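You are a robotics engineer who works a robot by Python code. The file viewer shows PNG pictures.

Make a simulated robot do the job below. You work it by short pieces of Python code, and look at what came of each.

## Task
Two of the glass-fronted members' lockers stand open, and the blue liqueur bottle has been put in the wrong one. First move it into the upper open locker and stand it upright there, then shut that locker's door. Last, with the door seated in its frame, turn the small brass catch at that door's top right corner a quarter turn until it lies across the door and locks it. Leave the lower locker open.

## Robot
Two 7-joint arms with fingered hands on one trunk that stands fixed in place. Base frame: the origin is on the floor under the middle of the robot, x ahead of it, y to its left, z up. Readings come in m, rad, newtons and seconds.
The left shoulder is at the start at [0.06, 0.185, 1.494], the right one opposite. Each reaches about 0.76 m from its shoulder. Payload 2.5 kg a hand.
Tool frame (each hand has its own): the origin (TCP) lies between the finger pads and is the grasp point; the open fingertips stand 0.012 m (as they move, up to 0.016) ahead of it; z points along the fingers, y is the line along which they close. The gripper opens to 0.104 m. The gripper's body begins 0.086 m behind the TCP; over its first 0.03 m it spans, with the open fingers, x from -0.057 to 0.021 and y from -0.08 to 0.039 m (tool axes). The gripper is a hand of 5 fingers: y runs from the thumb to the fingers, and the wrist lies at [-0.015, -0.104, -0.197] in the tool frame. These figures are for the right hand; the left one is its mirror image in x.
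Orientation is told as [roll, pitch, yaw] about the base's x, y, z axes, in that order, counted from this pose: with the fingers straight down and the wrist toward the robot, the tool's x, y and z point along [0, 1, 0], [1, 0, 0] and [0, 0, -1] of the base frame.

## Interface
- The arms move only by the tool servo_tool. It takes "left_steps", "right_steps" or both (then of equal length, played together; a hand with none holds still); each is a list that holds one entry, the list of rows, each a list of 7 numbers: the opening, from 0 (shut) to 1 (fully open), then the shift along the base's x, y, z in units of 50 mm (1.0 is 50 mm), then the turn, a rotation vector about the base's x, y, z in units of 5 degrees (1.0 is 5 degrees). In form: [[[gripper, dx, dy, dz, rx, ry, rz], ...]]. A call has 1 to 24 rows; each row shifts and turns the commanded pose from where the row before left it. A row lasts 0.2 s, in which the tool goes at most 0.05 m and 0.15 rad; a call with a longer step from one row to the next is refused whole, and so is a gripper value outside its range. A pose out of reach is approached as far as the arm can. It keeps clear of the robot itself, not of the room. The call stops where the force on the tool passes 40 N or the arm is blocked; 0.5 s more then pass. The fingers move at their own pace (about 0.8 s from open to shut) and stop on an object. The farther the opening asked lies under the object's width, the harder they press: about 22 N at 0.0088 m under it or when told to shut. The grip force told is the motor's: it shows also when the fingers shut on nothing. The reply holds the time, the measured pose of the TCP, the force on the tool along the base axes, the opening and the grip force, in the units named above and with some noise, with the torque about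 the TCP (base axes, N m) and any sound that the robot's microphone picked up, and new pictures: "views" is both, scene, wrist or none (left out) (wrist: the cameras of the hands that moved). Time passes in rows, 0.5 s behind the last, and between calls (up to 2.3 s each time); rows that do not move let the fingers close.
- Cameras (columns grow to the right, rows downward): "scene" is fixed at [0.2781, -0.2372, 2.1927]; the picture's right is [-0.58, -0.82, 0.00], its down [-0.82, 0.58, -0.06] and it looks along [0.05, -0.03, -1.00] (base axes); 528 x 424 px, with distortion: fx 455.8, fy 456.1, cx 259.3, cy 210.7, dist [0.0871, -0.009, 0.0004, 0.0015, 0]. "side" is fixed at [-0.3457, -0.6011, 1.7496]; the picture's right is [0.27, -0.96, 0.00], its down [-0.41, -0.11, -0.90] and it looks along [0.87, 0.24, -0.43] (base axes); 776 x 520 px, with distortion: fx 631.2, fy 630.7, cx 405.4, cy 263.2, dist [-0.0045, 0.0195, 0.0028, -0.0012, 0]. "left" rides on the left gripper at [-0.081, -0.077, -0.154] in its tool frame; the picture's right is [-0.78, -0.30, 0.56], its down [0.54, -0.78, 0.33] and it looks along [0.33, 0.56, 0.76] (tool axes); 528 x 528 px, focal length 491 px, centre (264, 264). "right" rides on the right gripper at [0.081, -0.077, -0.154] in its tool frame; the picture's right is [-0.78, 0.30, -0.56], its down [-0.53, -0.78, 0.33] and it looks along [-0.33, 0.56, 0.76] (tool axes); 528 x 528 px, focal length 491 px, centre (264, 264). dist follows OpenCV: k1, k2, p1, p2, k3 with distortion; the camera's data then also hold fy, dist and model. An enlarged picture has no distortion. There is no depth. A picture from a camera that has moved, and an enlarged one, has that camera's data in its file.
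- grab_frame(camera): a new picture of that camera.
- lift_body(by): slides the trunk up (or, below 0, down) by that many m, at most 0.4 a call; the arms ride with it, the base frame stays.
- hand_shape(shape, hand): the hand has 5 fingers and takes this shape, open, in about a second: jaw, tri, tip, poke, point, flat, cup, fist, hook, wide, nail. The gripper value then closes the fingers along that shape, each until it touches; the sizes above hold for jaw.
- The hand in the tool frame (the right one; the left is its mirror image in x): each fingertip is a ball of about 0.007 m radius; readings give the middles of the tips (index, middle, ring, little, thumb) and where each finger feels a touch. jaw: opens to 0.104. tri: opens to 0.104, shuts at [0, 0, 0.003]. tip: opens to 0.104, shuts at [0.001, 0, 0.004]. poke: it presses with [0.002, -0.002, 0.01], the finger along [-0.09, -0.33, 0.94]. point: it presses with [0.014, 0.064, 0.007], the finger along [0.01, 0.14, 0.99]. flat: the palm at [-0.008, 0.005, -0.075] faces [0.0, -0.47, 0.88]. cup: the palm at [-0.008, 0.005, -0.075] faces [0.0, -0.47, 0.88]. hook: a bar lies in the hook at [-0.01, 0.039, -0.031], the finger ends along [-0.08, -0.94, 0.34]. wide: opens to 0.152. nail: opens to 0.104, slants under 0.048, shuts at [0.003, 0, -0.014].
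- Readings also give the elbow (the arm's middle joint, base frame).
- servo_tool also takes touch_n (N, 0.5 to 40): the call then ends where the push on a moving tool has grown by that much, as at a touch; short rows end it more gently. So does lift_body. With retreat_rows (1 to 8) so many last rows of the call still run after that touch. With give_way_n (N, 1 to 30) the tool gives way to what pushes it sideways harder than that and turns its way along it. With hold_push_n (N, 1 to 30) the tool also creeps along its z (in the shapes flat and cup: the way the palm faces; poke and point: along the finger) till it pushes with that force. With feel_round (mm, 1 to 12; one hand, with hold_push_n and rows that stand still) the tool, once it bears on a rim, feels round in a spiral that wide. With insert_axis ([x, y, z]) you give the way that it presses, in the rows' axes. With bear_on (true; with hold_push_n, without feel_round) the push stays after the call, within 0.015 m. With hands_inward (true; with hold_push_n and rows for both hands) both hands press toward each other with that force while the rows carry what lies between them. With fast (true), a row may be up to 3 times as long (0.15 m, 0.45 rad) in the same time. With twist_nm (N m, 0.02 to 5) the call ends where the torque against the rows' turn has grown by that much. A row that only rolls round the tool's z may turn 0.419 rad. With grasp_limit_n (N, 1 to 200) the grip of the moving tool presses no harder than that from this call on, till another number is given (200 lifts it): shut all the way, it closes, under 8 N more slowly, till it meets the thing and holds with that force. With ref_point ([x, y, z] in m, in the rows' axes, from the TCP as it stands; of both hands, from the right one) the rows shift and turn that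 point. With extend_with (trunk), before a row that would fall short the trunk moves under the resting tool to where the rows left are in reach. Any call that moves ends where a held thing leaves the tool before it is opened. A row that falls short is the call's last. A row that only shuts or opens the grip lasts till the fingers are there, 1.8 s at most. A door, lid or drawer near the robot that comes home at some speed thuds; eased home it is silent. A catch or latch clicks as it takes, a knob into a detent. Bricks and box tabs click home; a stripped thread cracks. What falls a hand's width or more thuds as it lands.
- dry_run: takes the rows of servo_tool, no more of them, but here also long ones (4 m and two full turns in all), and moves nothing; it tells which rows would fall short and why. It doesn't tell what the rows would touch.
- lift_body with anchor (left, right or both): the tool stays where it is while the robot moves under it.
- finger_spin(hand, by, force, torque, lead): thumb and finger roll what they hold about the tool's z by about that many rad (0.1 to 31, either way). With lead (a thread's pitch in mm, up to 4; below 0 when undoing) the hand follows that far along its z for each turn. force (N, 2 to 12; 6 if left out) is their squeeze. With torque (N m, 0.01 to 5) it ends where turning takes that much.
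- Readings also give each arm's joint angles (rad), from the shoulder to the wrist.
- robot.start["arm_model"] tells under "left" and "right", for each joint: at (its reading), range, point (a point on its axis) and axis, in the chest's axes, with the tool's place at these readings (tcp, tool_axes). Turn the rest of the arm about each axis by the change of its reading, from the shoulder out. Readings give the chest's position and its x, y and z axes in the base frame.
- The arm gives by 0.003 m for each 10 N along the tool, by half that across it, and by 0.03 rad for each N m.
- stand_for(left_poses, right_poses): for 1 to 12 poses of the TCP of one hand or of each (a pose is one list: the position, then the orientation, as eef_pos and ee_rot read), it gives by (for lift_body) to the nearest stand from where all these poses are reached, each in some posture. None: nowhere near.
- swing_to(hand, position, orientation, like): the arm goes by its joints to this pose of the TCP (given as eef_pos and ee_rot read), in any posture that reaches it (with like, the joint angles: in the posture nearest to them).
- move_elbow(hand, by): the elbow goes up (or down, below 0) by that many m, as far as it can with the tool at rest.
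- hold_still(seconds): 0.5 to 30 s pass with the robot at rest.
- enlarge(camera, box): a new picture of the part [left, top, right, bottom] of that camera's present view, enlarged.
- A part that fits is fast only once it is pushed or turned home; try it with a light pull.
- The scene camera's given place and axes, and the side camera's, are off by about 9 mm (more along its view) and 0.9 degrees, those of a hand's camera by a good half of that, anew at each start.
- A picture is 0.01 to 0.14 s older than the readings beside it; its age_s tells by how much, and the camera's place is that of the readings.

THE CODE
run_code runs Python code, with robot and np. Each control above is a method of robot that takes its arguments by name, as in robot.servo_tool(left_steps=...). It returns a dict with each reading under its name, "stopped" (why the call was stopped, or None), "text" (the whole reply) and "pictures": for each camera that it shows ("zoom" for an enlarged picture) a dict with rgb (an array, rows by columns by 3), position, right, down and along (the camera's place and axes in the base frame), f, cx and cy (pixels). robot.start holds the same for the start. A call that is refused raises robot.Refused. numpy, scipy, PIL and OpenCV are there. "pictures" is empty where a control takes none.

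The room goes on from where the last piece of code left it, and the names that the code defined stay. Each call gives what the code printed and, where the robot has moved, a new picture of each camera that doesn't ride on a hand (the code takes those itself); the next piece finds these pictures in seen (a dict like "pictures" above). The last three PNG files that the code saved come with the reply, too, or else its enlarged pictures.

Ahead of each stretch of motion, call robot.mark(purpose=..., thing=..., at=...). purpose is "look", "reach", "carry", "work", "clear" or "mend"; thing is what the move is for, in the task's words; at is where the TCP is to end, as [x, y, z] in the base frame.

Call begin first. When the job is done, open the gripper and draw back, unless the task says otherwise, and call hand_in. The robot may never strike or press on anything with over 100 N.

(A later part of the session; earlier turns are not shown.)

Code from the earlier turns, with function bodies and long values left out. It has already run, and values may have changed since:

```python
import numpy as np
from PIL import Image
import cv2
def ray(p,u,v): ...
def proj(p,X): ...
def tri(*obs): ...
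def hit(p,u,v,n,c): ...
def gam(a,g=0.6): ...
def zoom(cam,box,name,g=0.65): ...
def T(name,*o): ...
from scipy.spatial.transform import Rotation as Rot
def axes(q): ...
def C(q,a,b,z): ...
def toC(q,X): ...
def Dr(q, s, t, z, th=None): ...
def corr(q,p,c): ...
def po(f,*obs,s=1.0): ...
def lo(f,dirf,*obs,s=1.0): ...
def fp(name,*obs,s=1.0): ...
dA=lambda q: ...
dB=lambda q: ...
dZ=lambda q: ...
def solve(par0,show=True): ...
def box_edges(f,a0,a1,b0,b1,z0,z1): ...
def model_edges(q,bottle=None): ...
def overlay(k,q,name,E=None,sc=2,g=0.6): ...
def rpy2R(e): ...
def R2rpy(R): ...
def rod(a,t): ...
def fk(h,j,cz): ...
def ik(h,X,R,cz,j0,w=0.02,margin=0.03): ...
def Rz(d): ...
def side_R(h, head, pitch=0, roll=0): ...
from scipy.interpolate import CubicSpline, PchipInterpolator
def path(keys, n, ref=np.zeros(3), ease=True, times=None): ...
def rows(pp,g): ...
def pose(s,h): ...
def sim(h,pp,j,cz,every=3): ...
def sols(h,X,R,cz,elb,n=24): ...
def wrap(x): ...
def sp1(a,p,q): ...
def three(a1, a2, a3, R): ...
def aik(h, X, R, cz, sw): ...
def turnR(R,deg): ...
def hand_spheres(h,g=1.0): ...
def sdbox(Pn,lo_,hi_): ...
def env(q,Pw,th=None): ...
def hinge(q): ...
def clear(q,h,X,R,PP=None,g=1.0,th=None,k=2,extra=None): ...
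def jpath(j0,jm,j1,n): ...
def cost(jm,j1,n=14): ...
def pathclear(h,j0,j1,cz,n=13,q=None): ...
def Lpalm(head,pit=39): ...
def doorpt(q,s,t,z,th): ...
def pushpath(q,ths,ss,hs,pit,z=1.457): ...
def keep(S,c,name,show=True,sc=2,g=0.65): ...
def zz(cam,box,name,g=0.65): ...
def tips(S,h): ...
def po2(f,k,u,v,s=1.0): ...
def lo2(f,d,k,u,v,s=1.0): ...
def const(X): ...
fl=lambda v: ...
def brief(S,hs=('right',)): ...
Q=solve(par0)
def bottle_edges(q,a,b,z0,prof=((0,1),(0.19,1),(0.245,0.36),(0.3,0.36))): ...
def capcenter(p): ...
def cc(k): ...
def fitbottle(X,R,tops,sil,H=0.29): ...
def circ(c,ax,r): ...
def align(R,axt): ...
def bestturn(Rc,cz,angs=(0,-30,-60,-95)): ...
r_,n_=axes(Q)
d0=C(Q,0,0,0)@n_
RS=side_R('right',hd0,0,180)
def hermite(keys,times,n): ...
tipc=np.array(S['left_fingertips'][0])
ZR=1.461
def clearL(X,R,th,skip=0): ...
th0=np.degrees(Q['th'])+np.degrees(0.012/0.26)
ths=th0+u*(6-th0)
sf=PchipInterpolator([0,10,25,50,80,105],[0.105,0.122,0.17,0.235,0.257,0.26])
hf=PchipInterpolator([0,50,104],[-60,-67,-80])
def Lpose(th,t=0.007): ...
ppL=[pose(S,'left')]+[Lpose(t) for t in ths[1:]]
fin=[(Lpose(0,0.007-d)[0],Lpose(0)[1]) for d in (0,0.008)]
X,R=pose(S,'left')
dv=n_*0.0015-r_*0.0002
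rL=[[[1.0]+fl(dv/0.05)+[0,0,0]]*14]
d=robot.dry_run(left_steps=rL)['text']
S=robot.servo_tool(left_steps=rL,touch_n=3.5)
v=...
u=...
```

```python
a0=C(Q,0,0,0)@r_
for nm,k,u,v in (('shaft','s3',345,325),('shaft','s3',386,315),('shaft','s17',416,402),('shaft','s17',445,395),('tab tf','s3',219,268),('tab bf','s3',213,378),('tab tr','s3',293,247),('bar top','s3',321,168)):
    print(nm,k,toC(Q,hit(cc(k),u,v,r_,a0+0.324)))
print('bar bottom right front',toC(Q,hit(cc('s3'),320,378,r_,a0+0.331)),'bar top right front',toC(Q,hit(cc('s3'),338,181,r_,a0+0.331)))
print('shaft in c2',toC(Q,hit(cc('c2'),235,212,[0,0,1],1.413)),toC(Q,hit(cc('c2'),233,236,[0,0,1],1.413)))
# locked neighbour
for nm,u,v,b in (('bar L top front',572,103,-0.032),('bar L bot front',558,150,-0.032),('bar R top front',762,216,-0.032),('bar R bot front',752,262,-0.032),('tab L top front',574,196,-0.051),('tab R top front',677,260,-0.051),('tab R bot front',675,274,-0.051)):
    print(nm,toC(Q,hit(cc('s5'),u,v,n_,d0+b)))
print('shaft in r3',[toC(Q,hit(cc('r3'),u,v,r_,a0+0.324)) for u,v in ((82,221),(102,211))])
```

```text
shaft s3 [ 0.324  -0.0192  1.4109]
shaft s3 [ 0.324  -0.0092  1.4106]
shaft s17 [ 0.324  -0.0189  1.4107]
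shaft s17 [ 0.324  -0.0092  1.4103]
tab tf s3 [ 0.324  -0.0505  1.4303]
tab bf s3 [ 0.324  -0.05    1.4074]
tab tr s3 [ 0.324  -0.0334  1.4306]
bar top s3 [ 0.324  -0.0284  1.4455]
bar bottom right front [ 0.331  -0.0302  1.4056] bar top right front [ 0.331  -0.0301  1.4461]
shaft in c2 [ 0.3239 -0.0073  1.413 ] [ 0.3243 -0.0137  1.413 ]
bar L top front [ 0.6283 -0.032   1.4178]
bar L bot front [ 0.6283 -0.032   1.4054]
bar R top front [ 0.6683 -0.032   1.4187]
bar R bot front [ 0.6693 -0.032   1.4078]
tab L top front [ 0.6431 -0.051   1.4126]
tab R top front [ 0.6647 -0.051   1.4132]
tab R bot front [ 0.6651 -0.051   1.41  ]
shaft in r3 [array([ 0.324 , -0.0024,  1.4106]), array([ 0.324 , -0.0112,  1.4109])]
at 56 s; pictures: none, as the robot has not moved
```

```python
X0,R0_=pose(S,'right');XC=C(Q,0.3238,-0.048,1.4187);PV=C(Q,0.324,-0.048,1.4107)
pp=path([(X0,R0_),(C(Q,0.337,-0.088,1.415),RS),(C(Q,0.324,-0.068,1.4187),RS),(XC,RS)],12,times=[0,5,7,10])
rr=rows(pp,np.interp(np.arange(12),[0,6,11],[0.36,0.26,0.26]))
def turnpose(deg,X=None,R=None):
    X=XC if X is None else X;R=RS if R is None else R;M=rod(n_,np.radians(deg));return PV+M@(X-PV),M@R
print([np.round(toC(Q,X),3) for X,R in pp[5:]])
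print(robot.dry_run(right_steps=rows(pp+[turnpose(d) for d in range(-10,-111,-10)],0.26))['text'].split('\n')[0])
d=robot.dry_run(right_steps=rr)['text'];assert d.startswith('every row')
robot.mark(purpose='reach',thing='small brass catch',at=fl(XC))
S=robot.servo_tool(right_steps=rr);brief(S,('right','left'));print(toC(Q,tips(S,'right')))
zz('scene',[350,55,450,135],'c16');zz('side',[450,215,585,305],'s19');zz('right',[170,230,400,460],'r4',0.7)
```

```text
rows 12 max step 0.014521621195189668 0.00259686074323446
[array([ 0.347, -0.096,  1.412]), array([ 0.337, -0.088,  1.415]), array([ 0.328, -0.077,  1.418]), array([ 0.323, -0.066,  1.419]), array([ 0.322, -0.058,  1.419]), array([ 0.322, -0.053,  1.419]), array([ 0.323, -0.049,  1.419]), array([ 0.324, -0.048,  1.419])]
rows 23 max step 0.014521621195189668 0.17453292519943306
every row is in reach
stopped: None t 58.5 chest 1.4948
right [0.3353, -0.5301, 1.4185] C [ 0.325  -0.0495  1.4185] [-1.573, -0.006, 0.794] F [0.7, 1.5, 1.1] T [0.01, -0.02, 0.02] gap 0.0257 0.0 
  j [-0.337, 0.435, 1.251, 2.114, 1.487, -0.944, -2.152] elb [-0.0104, -0.3114, 1.2688]
left [0.4869, -0.3474, 1.4255] C [ 0.0884 -0.0701  1.4255] [-0.003, -0.707, -1.063] F [-3.7, 3.0, -1.9] T [-0.06, -0.13, -0.08] gap 0.0958 0.1 
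  j [1.632, -0.304, -1.604, 0.998, 0.82, -0.312, 0.859] elb [0.3118, 0.0861, 1.5081]
  > left_touch: [[-0.0108, 0.0692, 0.0048], -, -, -, -]
  > right joints allow a turn about the tool's z of: [1.571, -2.793]
[[ 0.3052 -0.0456  1.4097]
 [ 0.3042 -0.0448  1.4271]
 [ 0.3316 -0.105   1.4432]
 [ 0.3334 -0.1119  1.4558]
 [ 0.3475 -0.0463  1.4181]]
at 58 s; pictures: scene, side, c16.png, s19.png, r4.png
```

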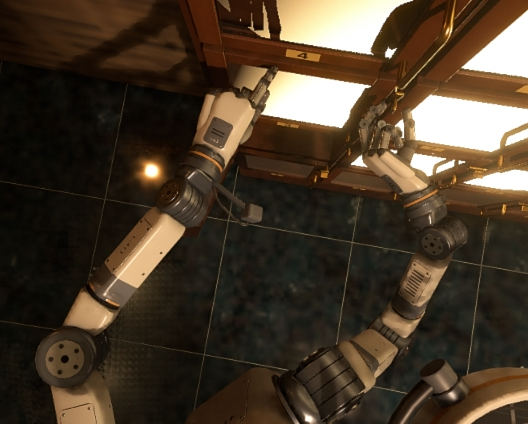

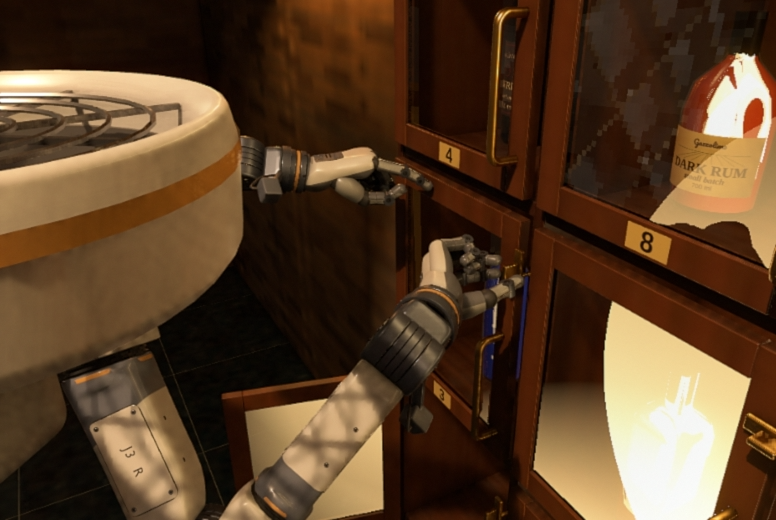

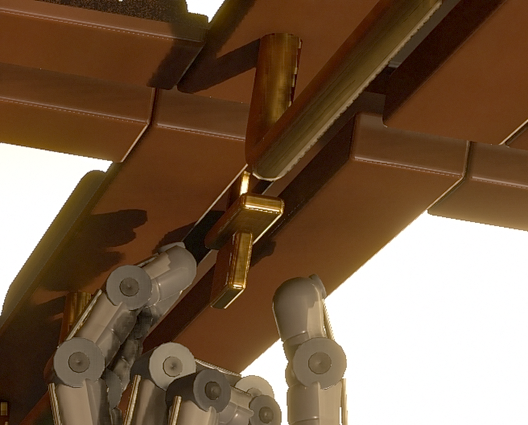

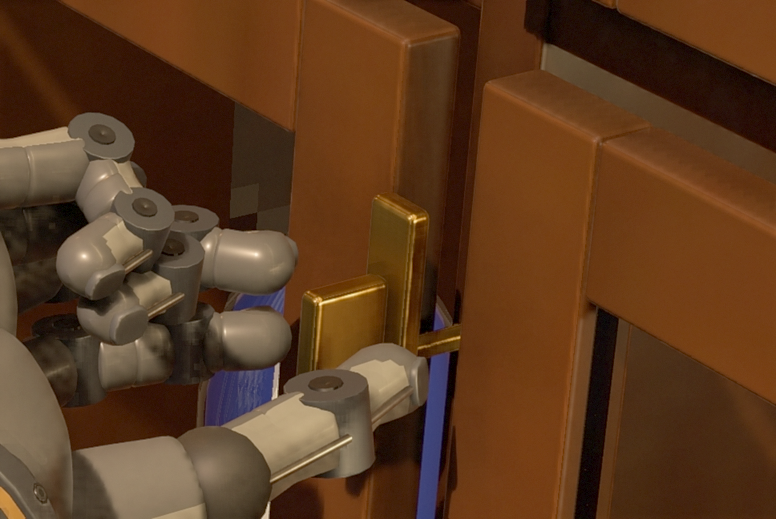

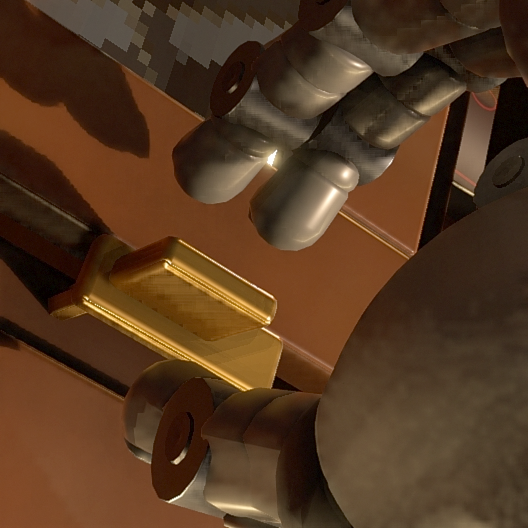

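```python
for nm,o in (('middle',[('c16',171,272),('s19',264,262),('r4',290,209)]),('thumb',[('c16',298,306),('s19',385,383),('r4',172,412)]),('index',[('s19',258,338),('r4',209,168)]),
   ('tab top front',[('c16',235,287),('s19',311,297),('r4',272,310)]),('tab bot front',[('c16',219,306),('r4',173,250)])):
    X,e=tri(*[(cc(k),u,v) for k,u,v in o]);print(nm,toC(Q,X),e)
print(toC(Q,tips(S,'right')))
```

```text
middle [ 0.3039 -0.0469  1.4277] [0.0013, 0.0011, 0.0014]
thumb [ 0.3472 -0.048   1.4182] [0.0013, 0.0015, 0.0015]
index [ 0.3052 -0.0461  1.4104] [0.0017, 0.0017]
tab top front [ 0.324  -0.0493  1.4287] [0.0008, 0.0011, 0.0014]
tab bot front [ 0.3252 -0.0494  1.4067] [0.0005, 0.0005]
[[ 0.3052 -0.0456  1.4097]
 [ 0.3042 -0.0448  1.4271]
 [ 0.3316 -0.105   1.4432]
 [ 0.3334 -0.1119  1.4558]
 [ 0.3475 -0.0463  1.4181]]
at 58 s; pictures: none, as the robot has not moved
```

```python
X0,R0_=pose(S,'right');dv=0.005*n_-0.0012*r_
robot.mark(purpose='reach',thing='small brass catch',at=fl(X0+dv))
S=robot.servo_tool(right_steps=[[[0.2]+fl(dv/0.1)+[0,0,0],[0.14]+fl(dv/0.1)+[0,0,0],[0,0,0,0,0,0,0],[0,0,0,0,0,0,0]]],grasp_limit_n=16);brief(S,('right','left'));print(toC(Q,tips(S,'right')),S['right_fingertips'])
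zz('scene',[350,55,450,135],'c17');zz('side',[450,215,585,305],'s20');zz('right',[170,230,400,460],'r5',0.7)
```

```text
stopped: None t 61.4 chest 1.4948
right [0.3412, -0.5337, 1.4192] C [ 0.3234 -0.0427  1.4192] [-1.572, -0.007, 0.797] F [-1.1, -0.6, 2.1] T [0.03, -0.02, 0.01] gap 0.0011 15.8 
  j [-0.326, 0.449, 1.236, 2.094, 1.48, -0.935, -2.155] elb [-0.0091, -0.3189, 1.269]
left [0.4869, -0.3472, 1.4255] C [ 0.0883 -0.0703  1.4255] [-0.006, -0.706, -1.061] F [-2.3, 1.3, -1.6] T [-0.02, -0.09, -0.12] gap 0.0958 0.0 
  j [1.63, -0.304, -1.602, 0.998, 0.817, -0.314, 0.86] elb [0.3118, 0.0861, 1.5081]
  > left_mean force: [-2.73, 2.96, -1.18]
  > left_touch: [[-0.01, 0.0702, 0.0041], -, -, -, -]
  > right_mean force: [-0.17, -0.15, 0.35]
  > right_touch: [[0.0088, 0.0023, 0.0036], [-0.0091, 0.0021, 0.0032], -, -, [-0.0007, -0.0045, 0.003]]
  > right joints allow a turn about the tool's z of: [1.571, -2.967]
[[ 0.3175 -0.039   1.4101]
 [ 0.3168 -0.0391  1.4281]
 [ 0.3298 -0.1074  1.4443]
 [ 0.3301 -0.112   1.4547]
 [ 0.3325 -0.0394  1.4193]] [[0.0091, 0.0058, 0.0038], [-0.0088, 0.0066, 0.0037], [-0.0252, -0.0059, -0.0647], [-0.0356, -0.0061, -0.0693], [-0.0002, -0.0092, 0.0033]]
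at 61 s; pictures: scene, side, c17.png, s20.png, r5.png
```

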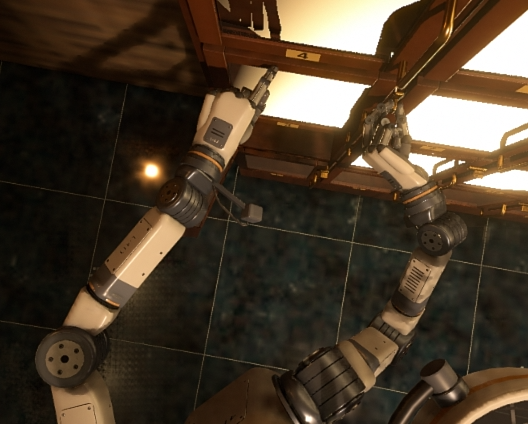

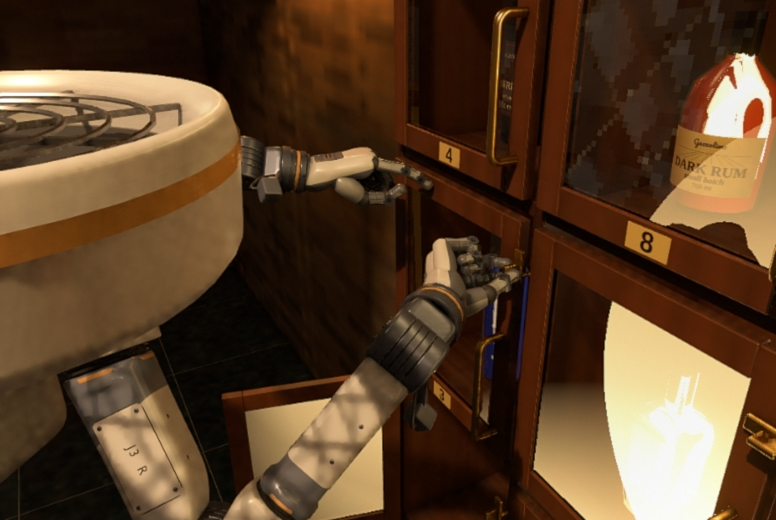

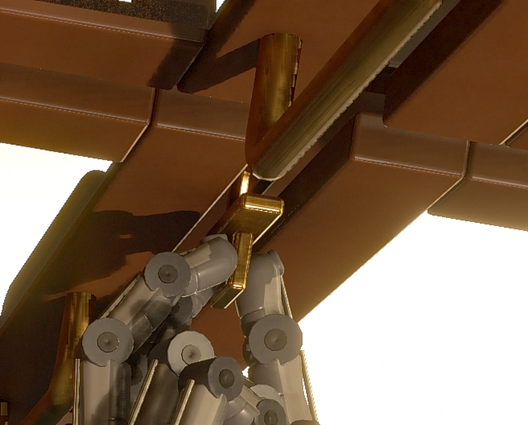

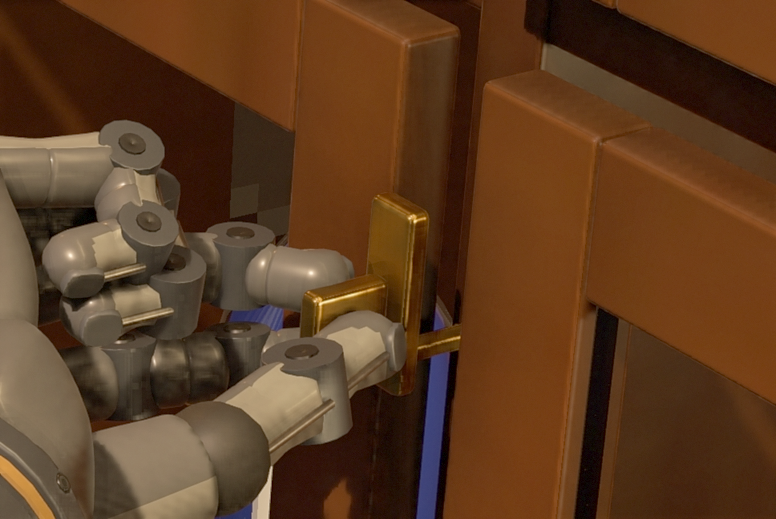

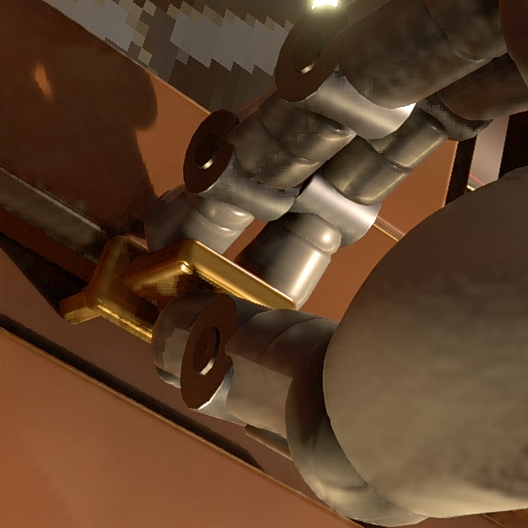

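```python
Xg,Rg=pose(S,'right');PV=C(Q,0.3243,-0.043,1.4107)
v=np.array([0.4,0.7]+[1]*10+[0.8,0.6,0.45,0.3]);ang=-90*np.r_[0,np.cumsum(v)]/v.sum()
pp=[turnpose(d,Xg,Rg) for d in ang];rr=rows(pp,0.0)
d=robot.dry_run(right_steps=rr)['text'];print(d.split('\n')[0]);assert d.startswith('every row')
robot.mark(purpose='work',thing='small brass catch',at=fl(pp[-1][0]))
S=robot.servo_tool(right_steps=rr,twist_nm=0.4);brief(S,('right','left'));print(toC(Q,tips(S,'right')),S['right_fingertips'])
print('turned',np.degrees(Rot.from_matrix(pose(S,'right')[1]@Rg.T).as_rotvec()@n_))
zz('scene',[350,55,450,135],'c18');zz('side',[450,215,585,305],'s21');zz('right',[170,230,400,460],'r6',0.7)
```

```text
rows 16 max step 0.0010131454075592657 0.11855066617319988
every row is in reach
stopped: None t 65.1 chest 1.4949
right [0.3469, -0.5273, 1.4081] C [ 0.3148 -0.0432  1.4081] [-1.694, 1.567, 0.662] F [-0.8, 0.9, 3.3] T [0.0, 0.02, -0.03] gap 0.001 16.0 
  j [-0.787, 1.07, 1.117, 2.309, 0.688, -1.478, -2.194] elb [-0.0148, -0.43, 1.4104]
left [0.486, -0.3485, 1.4273] C [ 0.0899 -0.07    1.4273] [-0.006, -0.708, -1.062] F [-2.9, 2.5, 0.5] T [-0.14, -0.06, -0.07] gap 0.0 0.1 
  j [1.628, -0.302, -1.597, 1.0, 0.81, -0.314, 0.862] elb [0.312, 0.0875, 1.507]
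  > left_touch: [[-0.0101, 0.0687, 0.0045], -, -, -, -]
  > right_touch: [[0.0088, 0.0015, 0.0037], [-0.0093, 0.0012, 0.002], -, -, [0.0008, -0.0043, 0.0025]]
  > right joints allow a turn about the tool's z of: [3.142, -1.222]
[[ 0.3239 -0.0394  1.4023]
 [ 0.306  -0.0394  1.4015]
 [ 0.2891 -0.1077  1.4126]
 [ 0.2774 -0.1143  1.4154]
 [ 0.3147 -0.0399  1.4173]] [[0.0091, 0.0058, 0.0038], [-0.0088, 0.0066, 0.0037], [-0.0253, -0.0044, -0.0647], [-0.037, -0.0072, -0.0713], [-0.0002, -0.0092, 0.0033]]
turned -90.18572562333961
at 65 s; pictures: scene, side, c18.png, s21.png, r6.png
```

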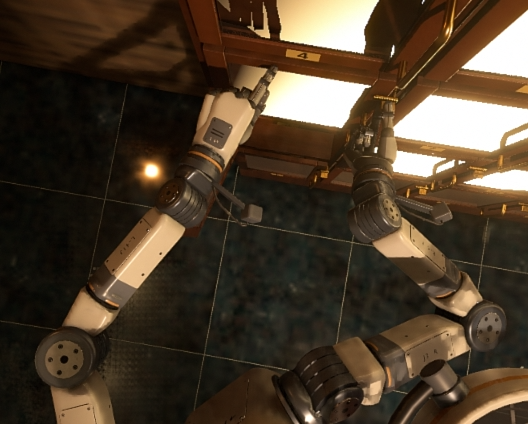

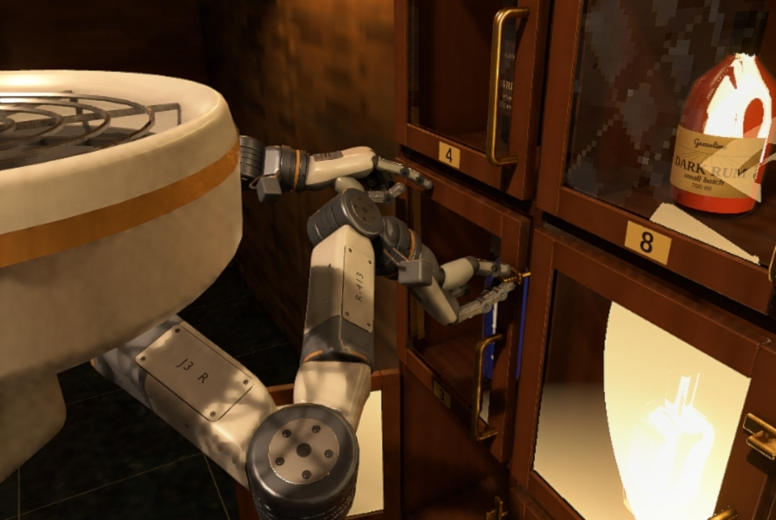

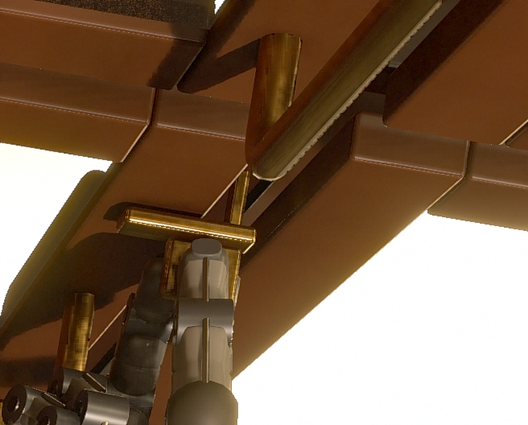

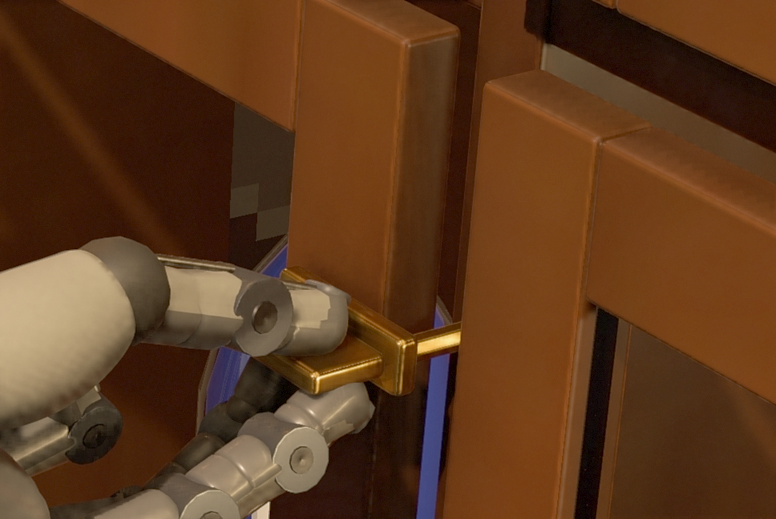

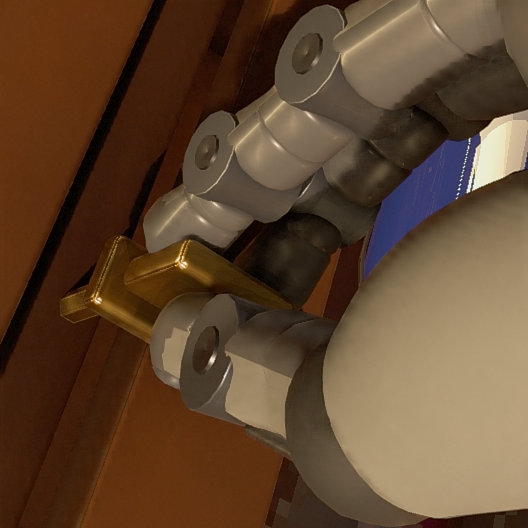

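```python
A=toC(Q,hit(cc('s21'),282,273,n_,d0-0.031));Bq=toC(Q,hit(cc('s21'),403,341,n_,d0-0.031));print(A,Bq,'deg above level',np.degrees(np.arctan2(A[2]-Bq[2],Bq[0]-A[0])))
A=toC(Q,tri((cc('s21'),282,273),(cc('c18'),127,217))[0]);Bq=toC(Q,tri((cc('s21'),403,341),(cc('c18'),252,240))[0]);print(A,Bq,'deg above level',np.degrees(np.arctan2(A[2]-Bq[2],Bq[0]-A[0])))
X0,R0_=pose(S,'right');XL0,RL0=pose(S,'left')
XE=C(Q,0.40,-0.135,1.36);RE=rod(n_,np.radians(40))@R0_
ppR=[(X0,R0_)]*2+path([(X0,R0_),(X0-0.028*n_+0.002*r_,R0_),(X0-0.06*n_+0.04*r_-[0,0,0.02],rod(n_,np.radians(18))@R0_),(XE,RE)],14,times=[0,4,8,12])
rR=rows(ppR,0.27)
ppL=[(XL0,RL0)]*2+path([(XL0,RL0),(XL0-0.13*n_-0.03*r_,RL0)],14);rL=rows(ppL,1.0)
sim('right',ppR,S['right_joint angles'],1.495,3)
print(robot.dry_run(right_steps=rR,left_steps=rL)['text'].split('\n')[0])
print([clearL(X,R,0.0,1) for X,R in ppL[::4]])
```

```text
[ 0.2904 -0.031   1.417 ] [ 0.3317 -0.031   1.4184] deg above level -2.0552662540127016
[ 0.289  -0.0293  1.4162] [ 0.3298 -0.0298  1.4172] deg above level -1.3352769283287762
rows 16 max step 0.016826916773737457 0.10703505916368995
rows 16 max step 0.01212878551284215 1.3888492058044487e-16
0 [-0.79  1.06  1.12  2.32  0.69 -1.48 -2.19] 0.0 0.0 elb [-0.02 -0.43  1.41] wr [ 0.22 -0.38  1.51] tcpC [ 0.315 -0.043  1.408]
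3 [-0.79  1.06  1.12  2.33  0.68 -1.48 -2.19] 0.0 0.0 elb [-0.02 -0.43  1.41] wr [ 0.22 -0.38  1.51] tcpC [ 0.314 -0.045  1.408]
6 [-0.8   1.04  1.13  2.4   0.67 -1.54 -2.18] 0.0 0.0 elb [-0.02 -0.43  1.4 ] wr [ 0.21 -0.36  1.51] tcpC [ 0.312 -0.063  1.408]
9 [-0.79  0.82  1.23  2.47  0.77 -1.46 -2.26] 0.0 0.0 elb [-0.06 -0.39  1.37] wr [ 0.17 -0.37  1.51] tcpC [ 0.333 -0.086  1.401]
12 [-0.75  0.47  1.39  2.45  1.05 -1.27 -2.45] 0.0 0.0 elb [-0.1  -0.32  1.32] wr [ 0.1  -0.4   1.48] tcpC [ 0.368 -0.113  1.38 ]
15 [-0.72  0.27  1.49  2.35  1.33 -1.2  -2.63] 0.0 0.0 elb [-0.11 -0.28  1.3 ] wr [ 0.05 -0.42  1.45] tcpC [ 0.397 -0.133  1.362]
16 [-0.71  0.25  1.5   2.34  1.37 -1.2  -2.66] 0.0 0.0 elb [-0.11 -0.27  1.3 ] wr [ 0.04 -0.42  1.45] tcpC [ 0.4   -0.135  1.36 ]
every row is in reach
[(0.023, 'above', 5), (0.032, 'above', 5), (0.076, 'above', 5), (0.123, 'above', 5), (0.153, 'above', 5)]
at 65 s; pictures: scene, side
```

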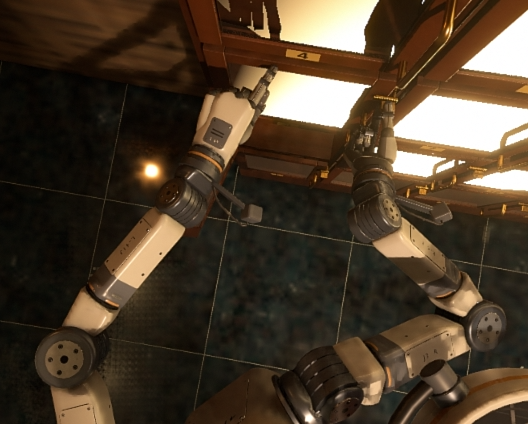

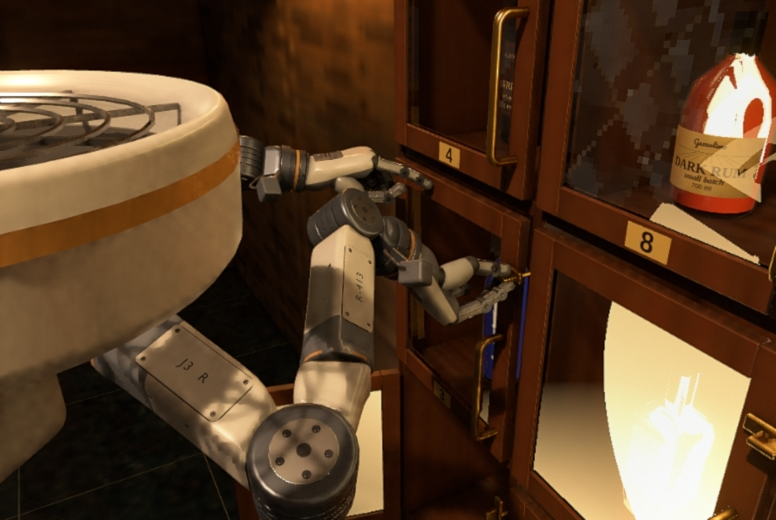

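```python
g=np.interp(np.arange(16),[0,1,7,13,15],[0.2,0.28,0.3,1,1]);rR=rows(ppR,g)
print([clear(Q,'right',X,R,g=gg,th=0.0,k=1)[0] for (X,R),gg in list(zip(ppR[1:],g))[8::2]])
robot.mark(purpose='clear',thing='small brass catch',at=fl(XE))
S=robot.servo_tool(right_steps=rR,left_steps=rL);brief(S,('right','left'))
zz('scene',[350,55,450,135],'c19');zz('side',[450,215,585,305],'s22');keep(robot.grab_frame(camera='left'),'left','L4')
```

```text
rows 16 max step 0.016826916773737457 0.10703505916368995
[(0.004, 'doorUh', 1), (0.024, 'doorUh', 2), (0.045, 'doorUh', 2), (0.058, 'doorUh', 2)]
stopped: None t 69.7 chest 1.4954
right [0.2222, -0.5256, 1.3592] C [ 0.4013 -0.1331  1.3592] [-1.564, 0.873, 0.797] F [-0.3, 1.0, 0.3] T [0.0, -0.03, 0.02] gap 0.0968 0.1 
  j [-0.733, 0.264, 1.492, 2.327, 1.377, -1.175, -2.656] elb [-0.1142, -0.2748, 1.3045]
left [0.4156, -0.2375, 1.4244] C [ 0.0604 -0.1981  1.4244] [-0.008, -0.702, -1.058] F [-0.3, 0.1, -0.2] T [-0.02, 0.02, -0.03] gap 0.0 0.2 
  j [1.491, 0.166, -1.447, 1.826, 0.485, -0.681, 1.07] elb [0.3281, 0.2098, 1.4777]
  > left joints allow a turn about the tool's z of: [1.571, -1.92]
  > right joints allow a turn about the tool's z of: [2.094, -0.524]
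at 71 s; pictures: scene, side, c19.png, s22.png, L4.png
```

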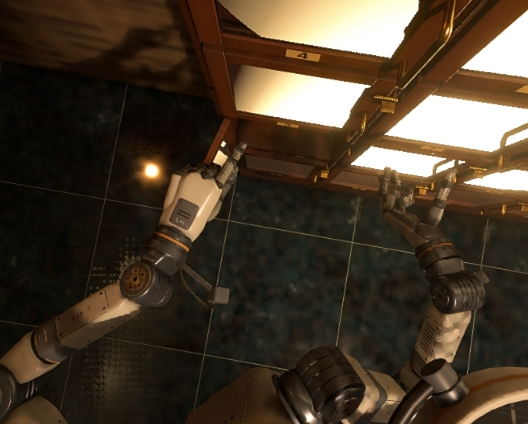

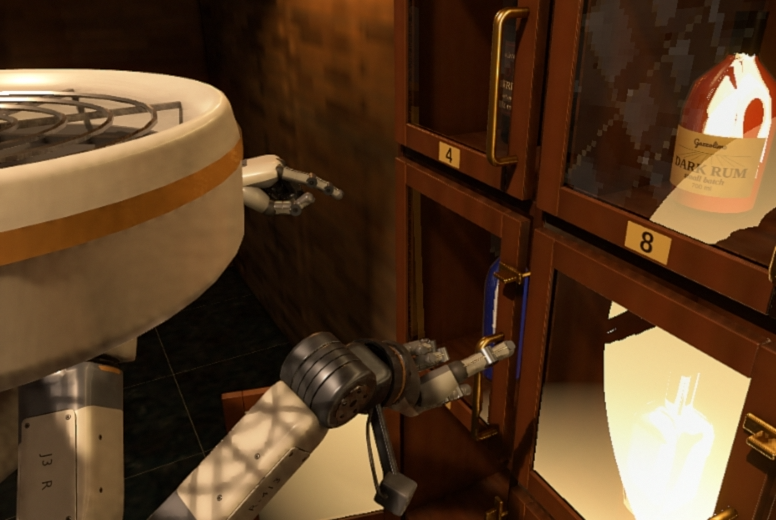

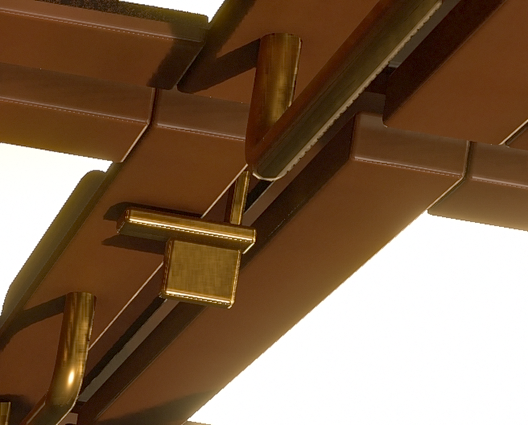

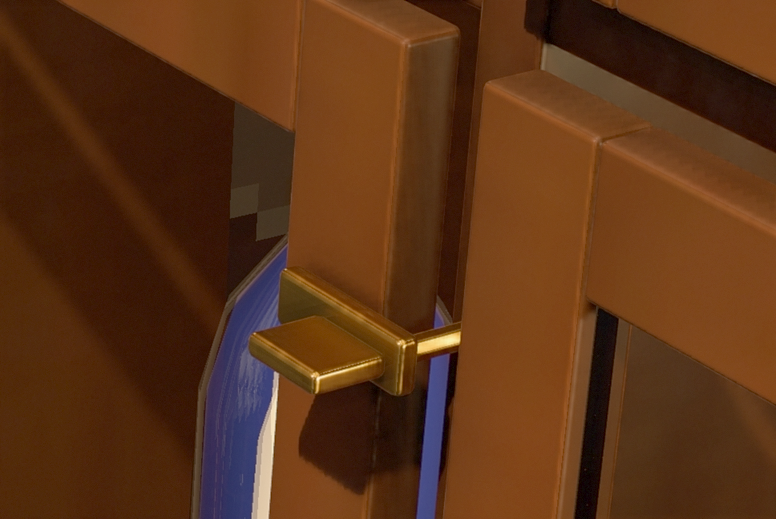

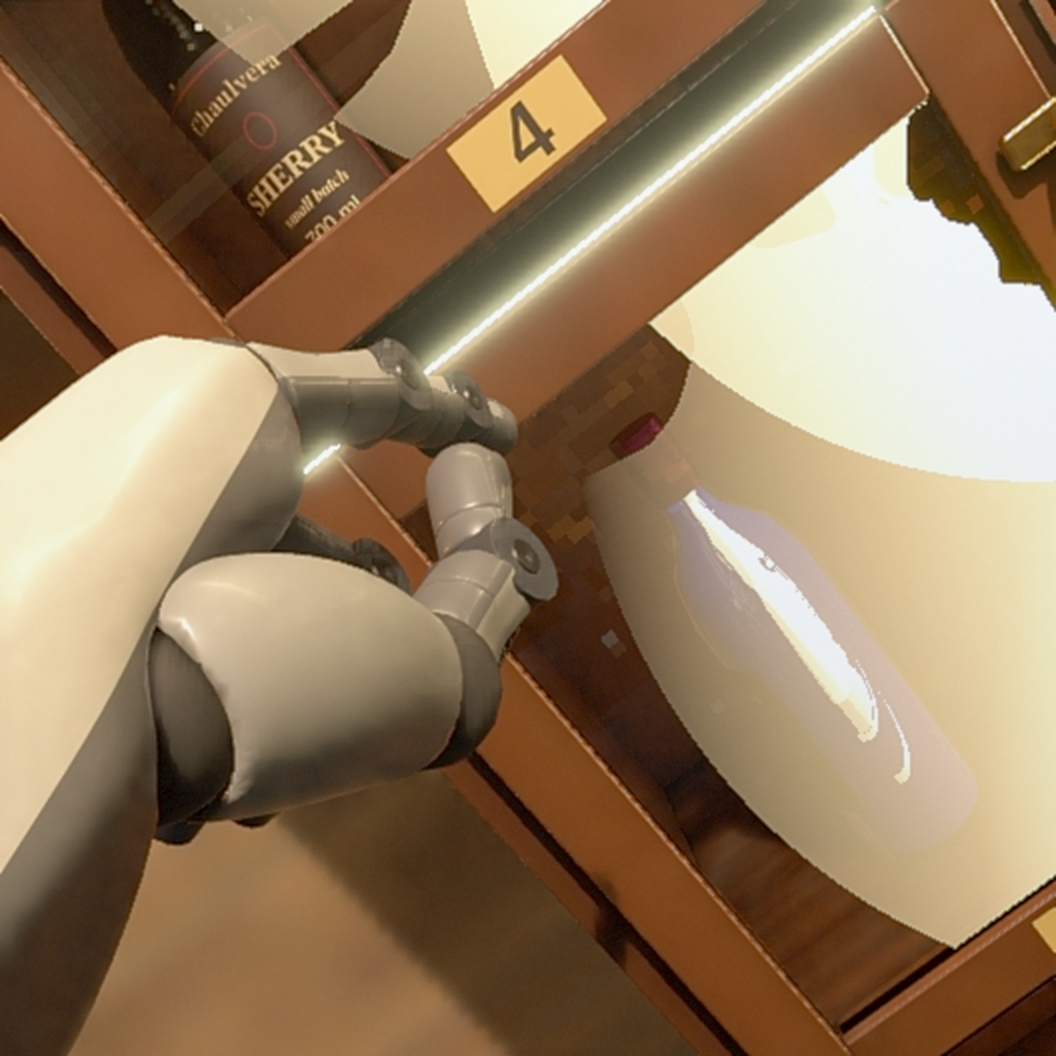

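Request:
hand_in()

```text
Handed in.
```

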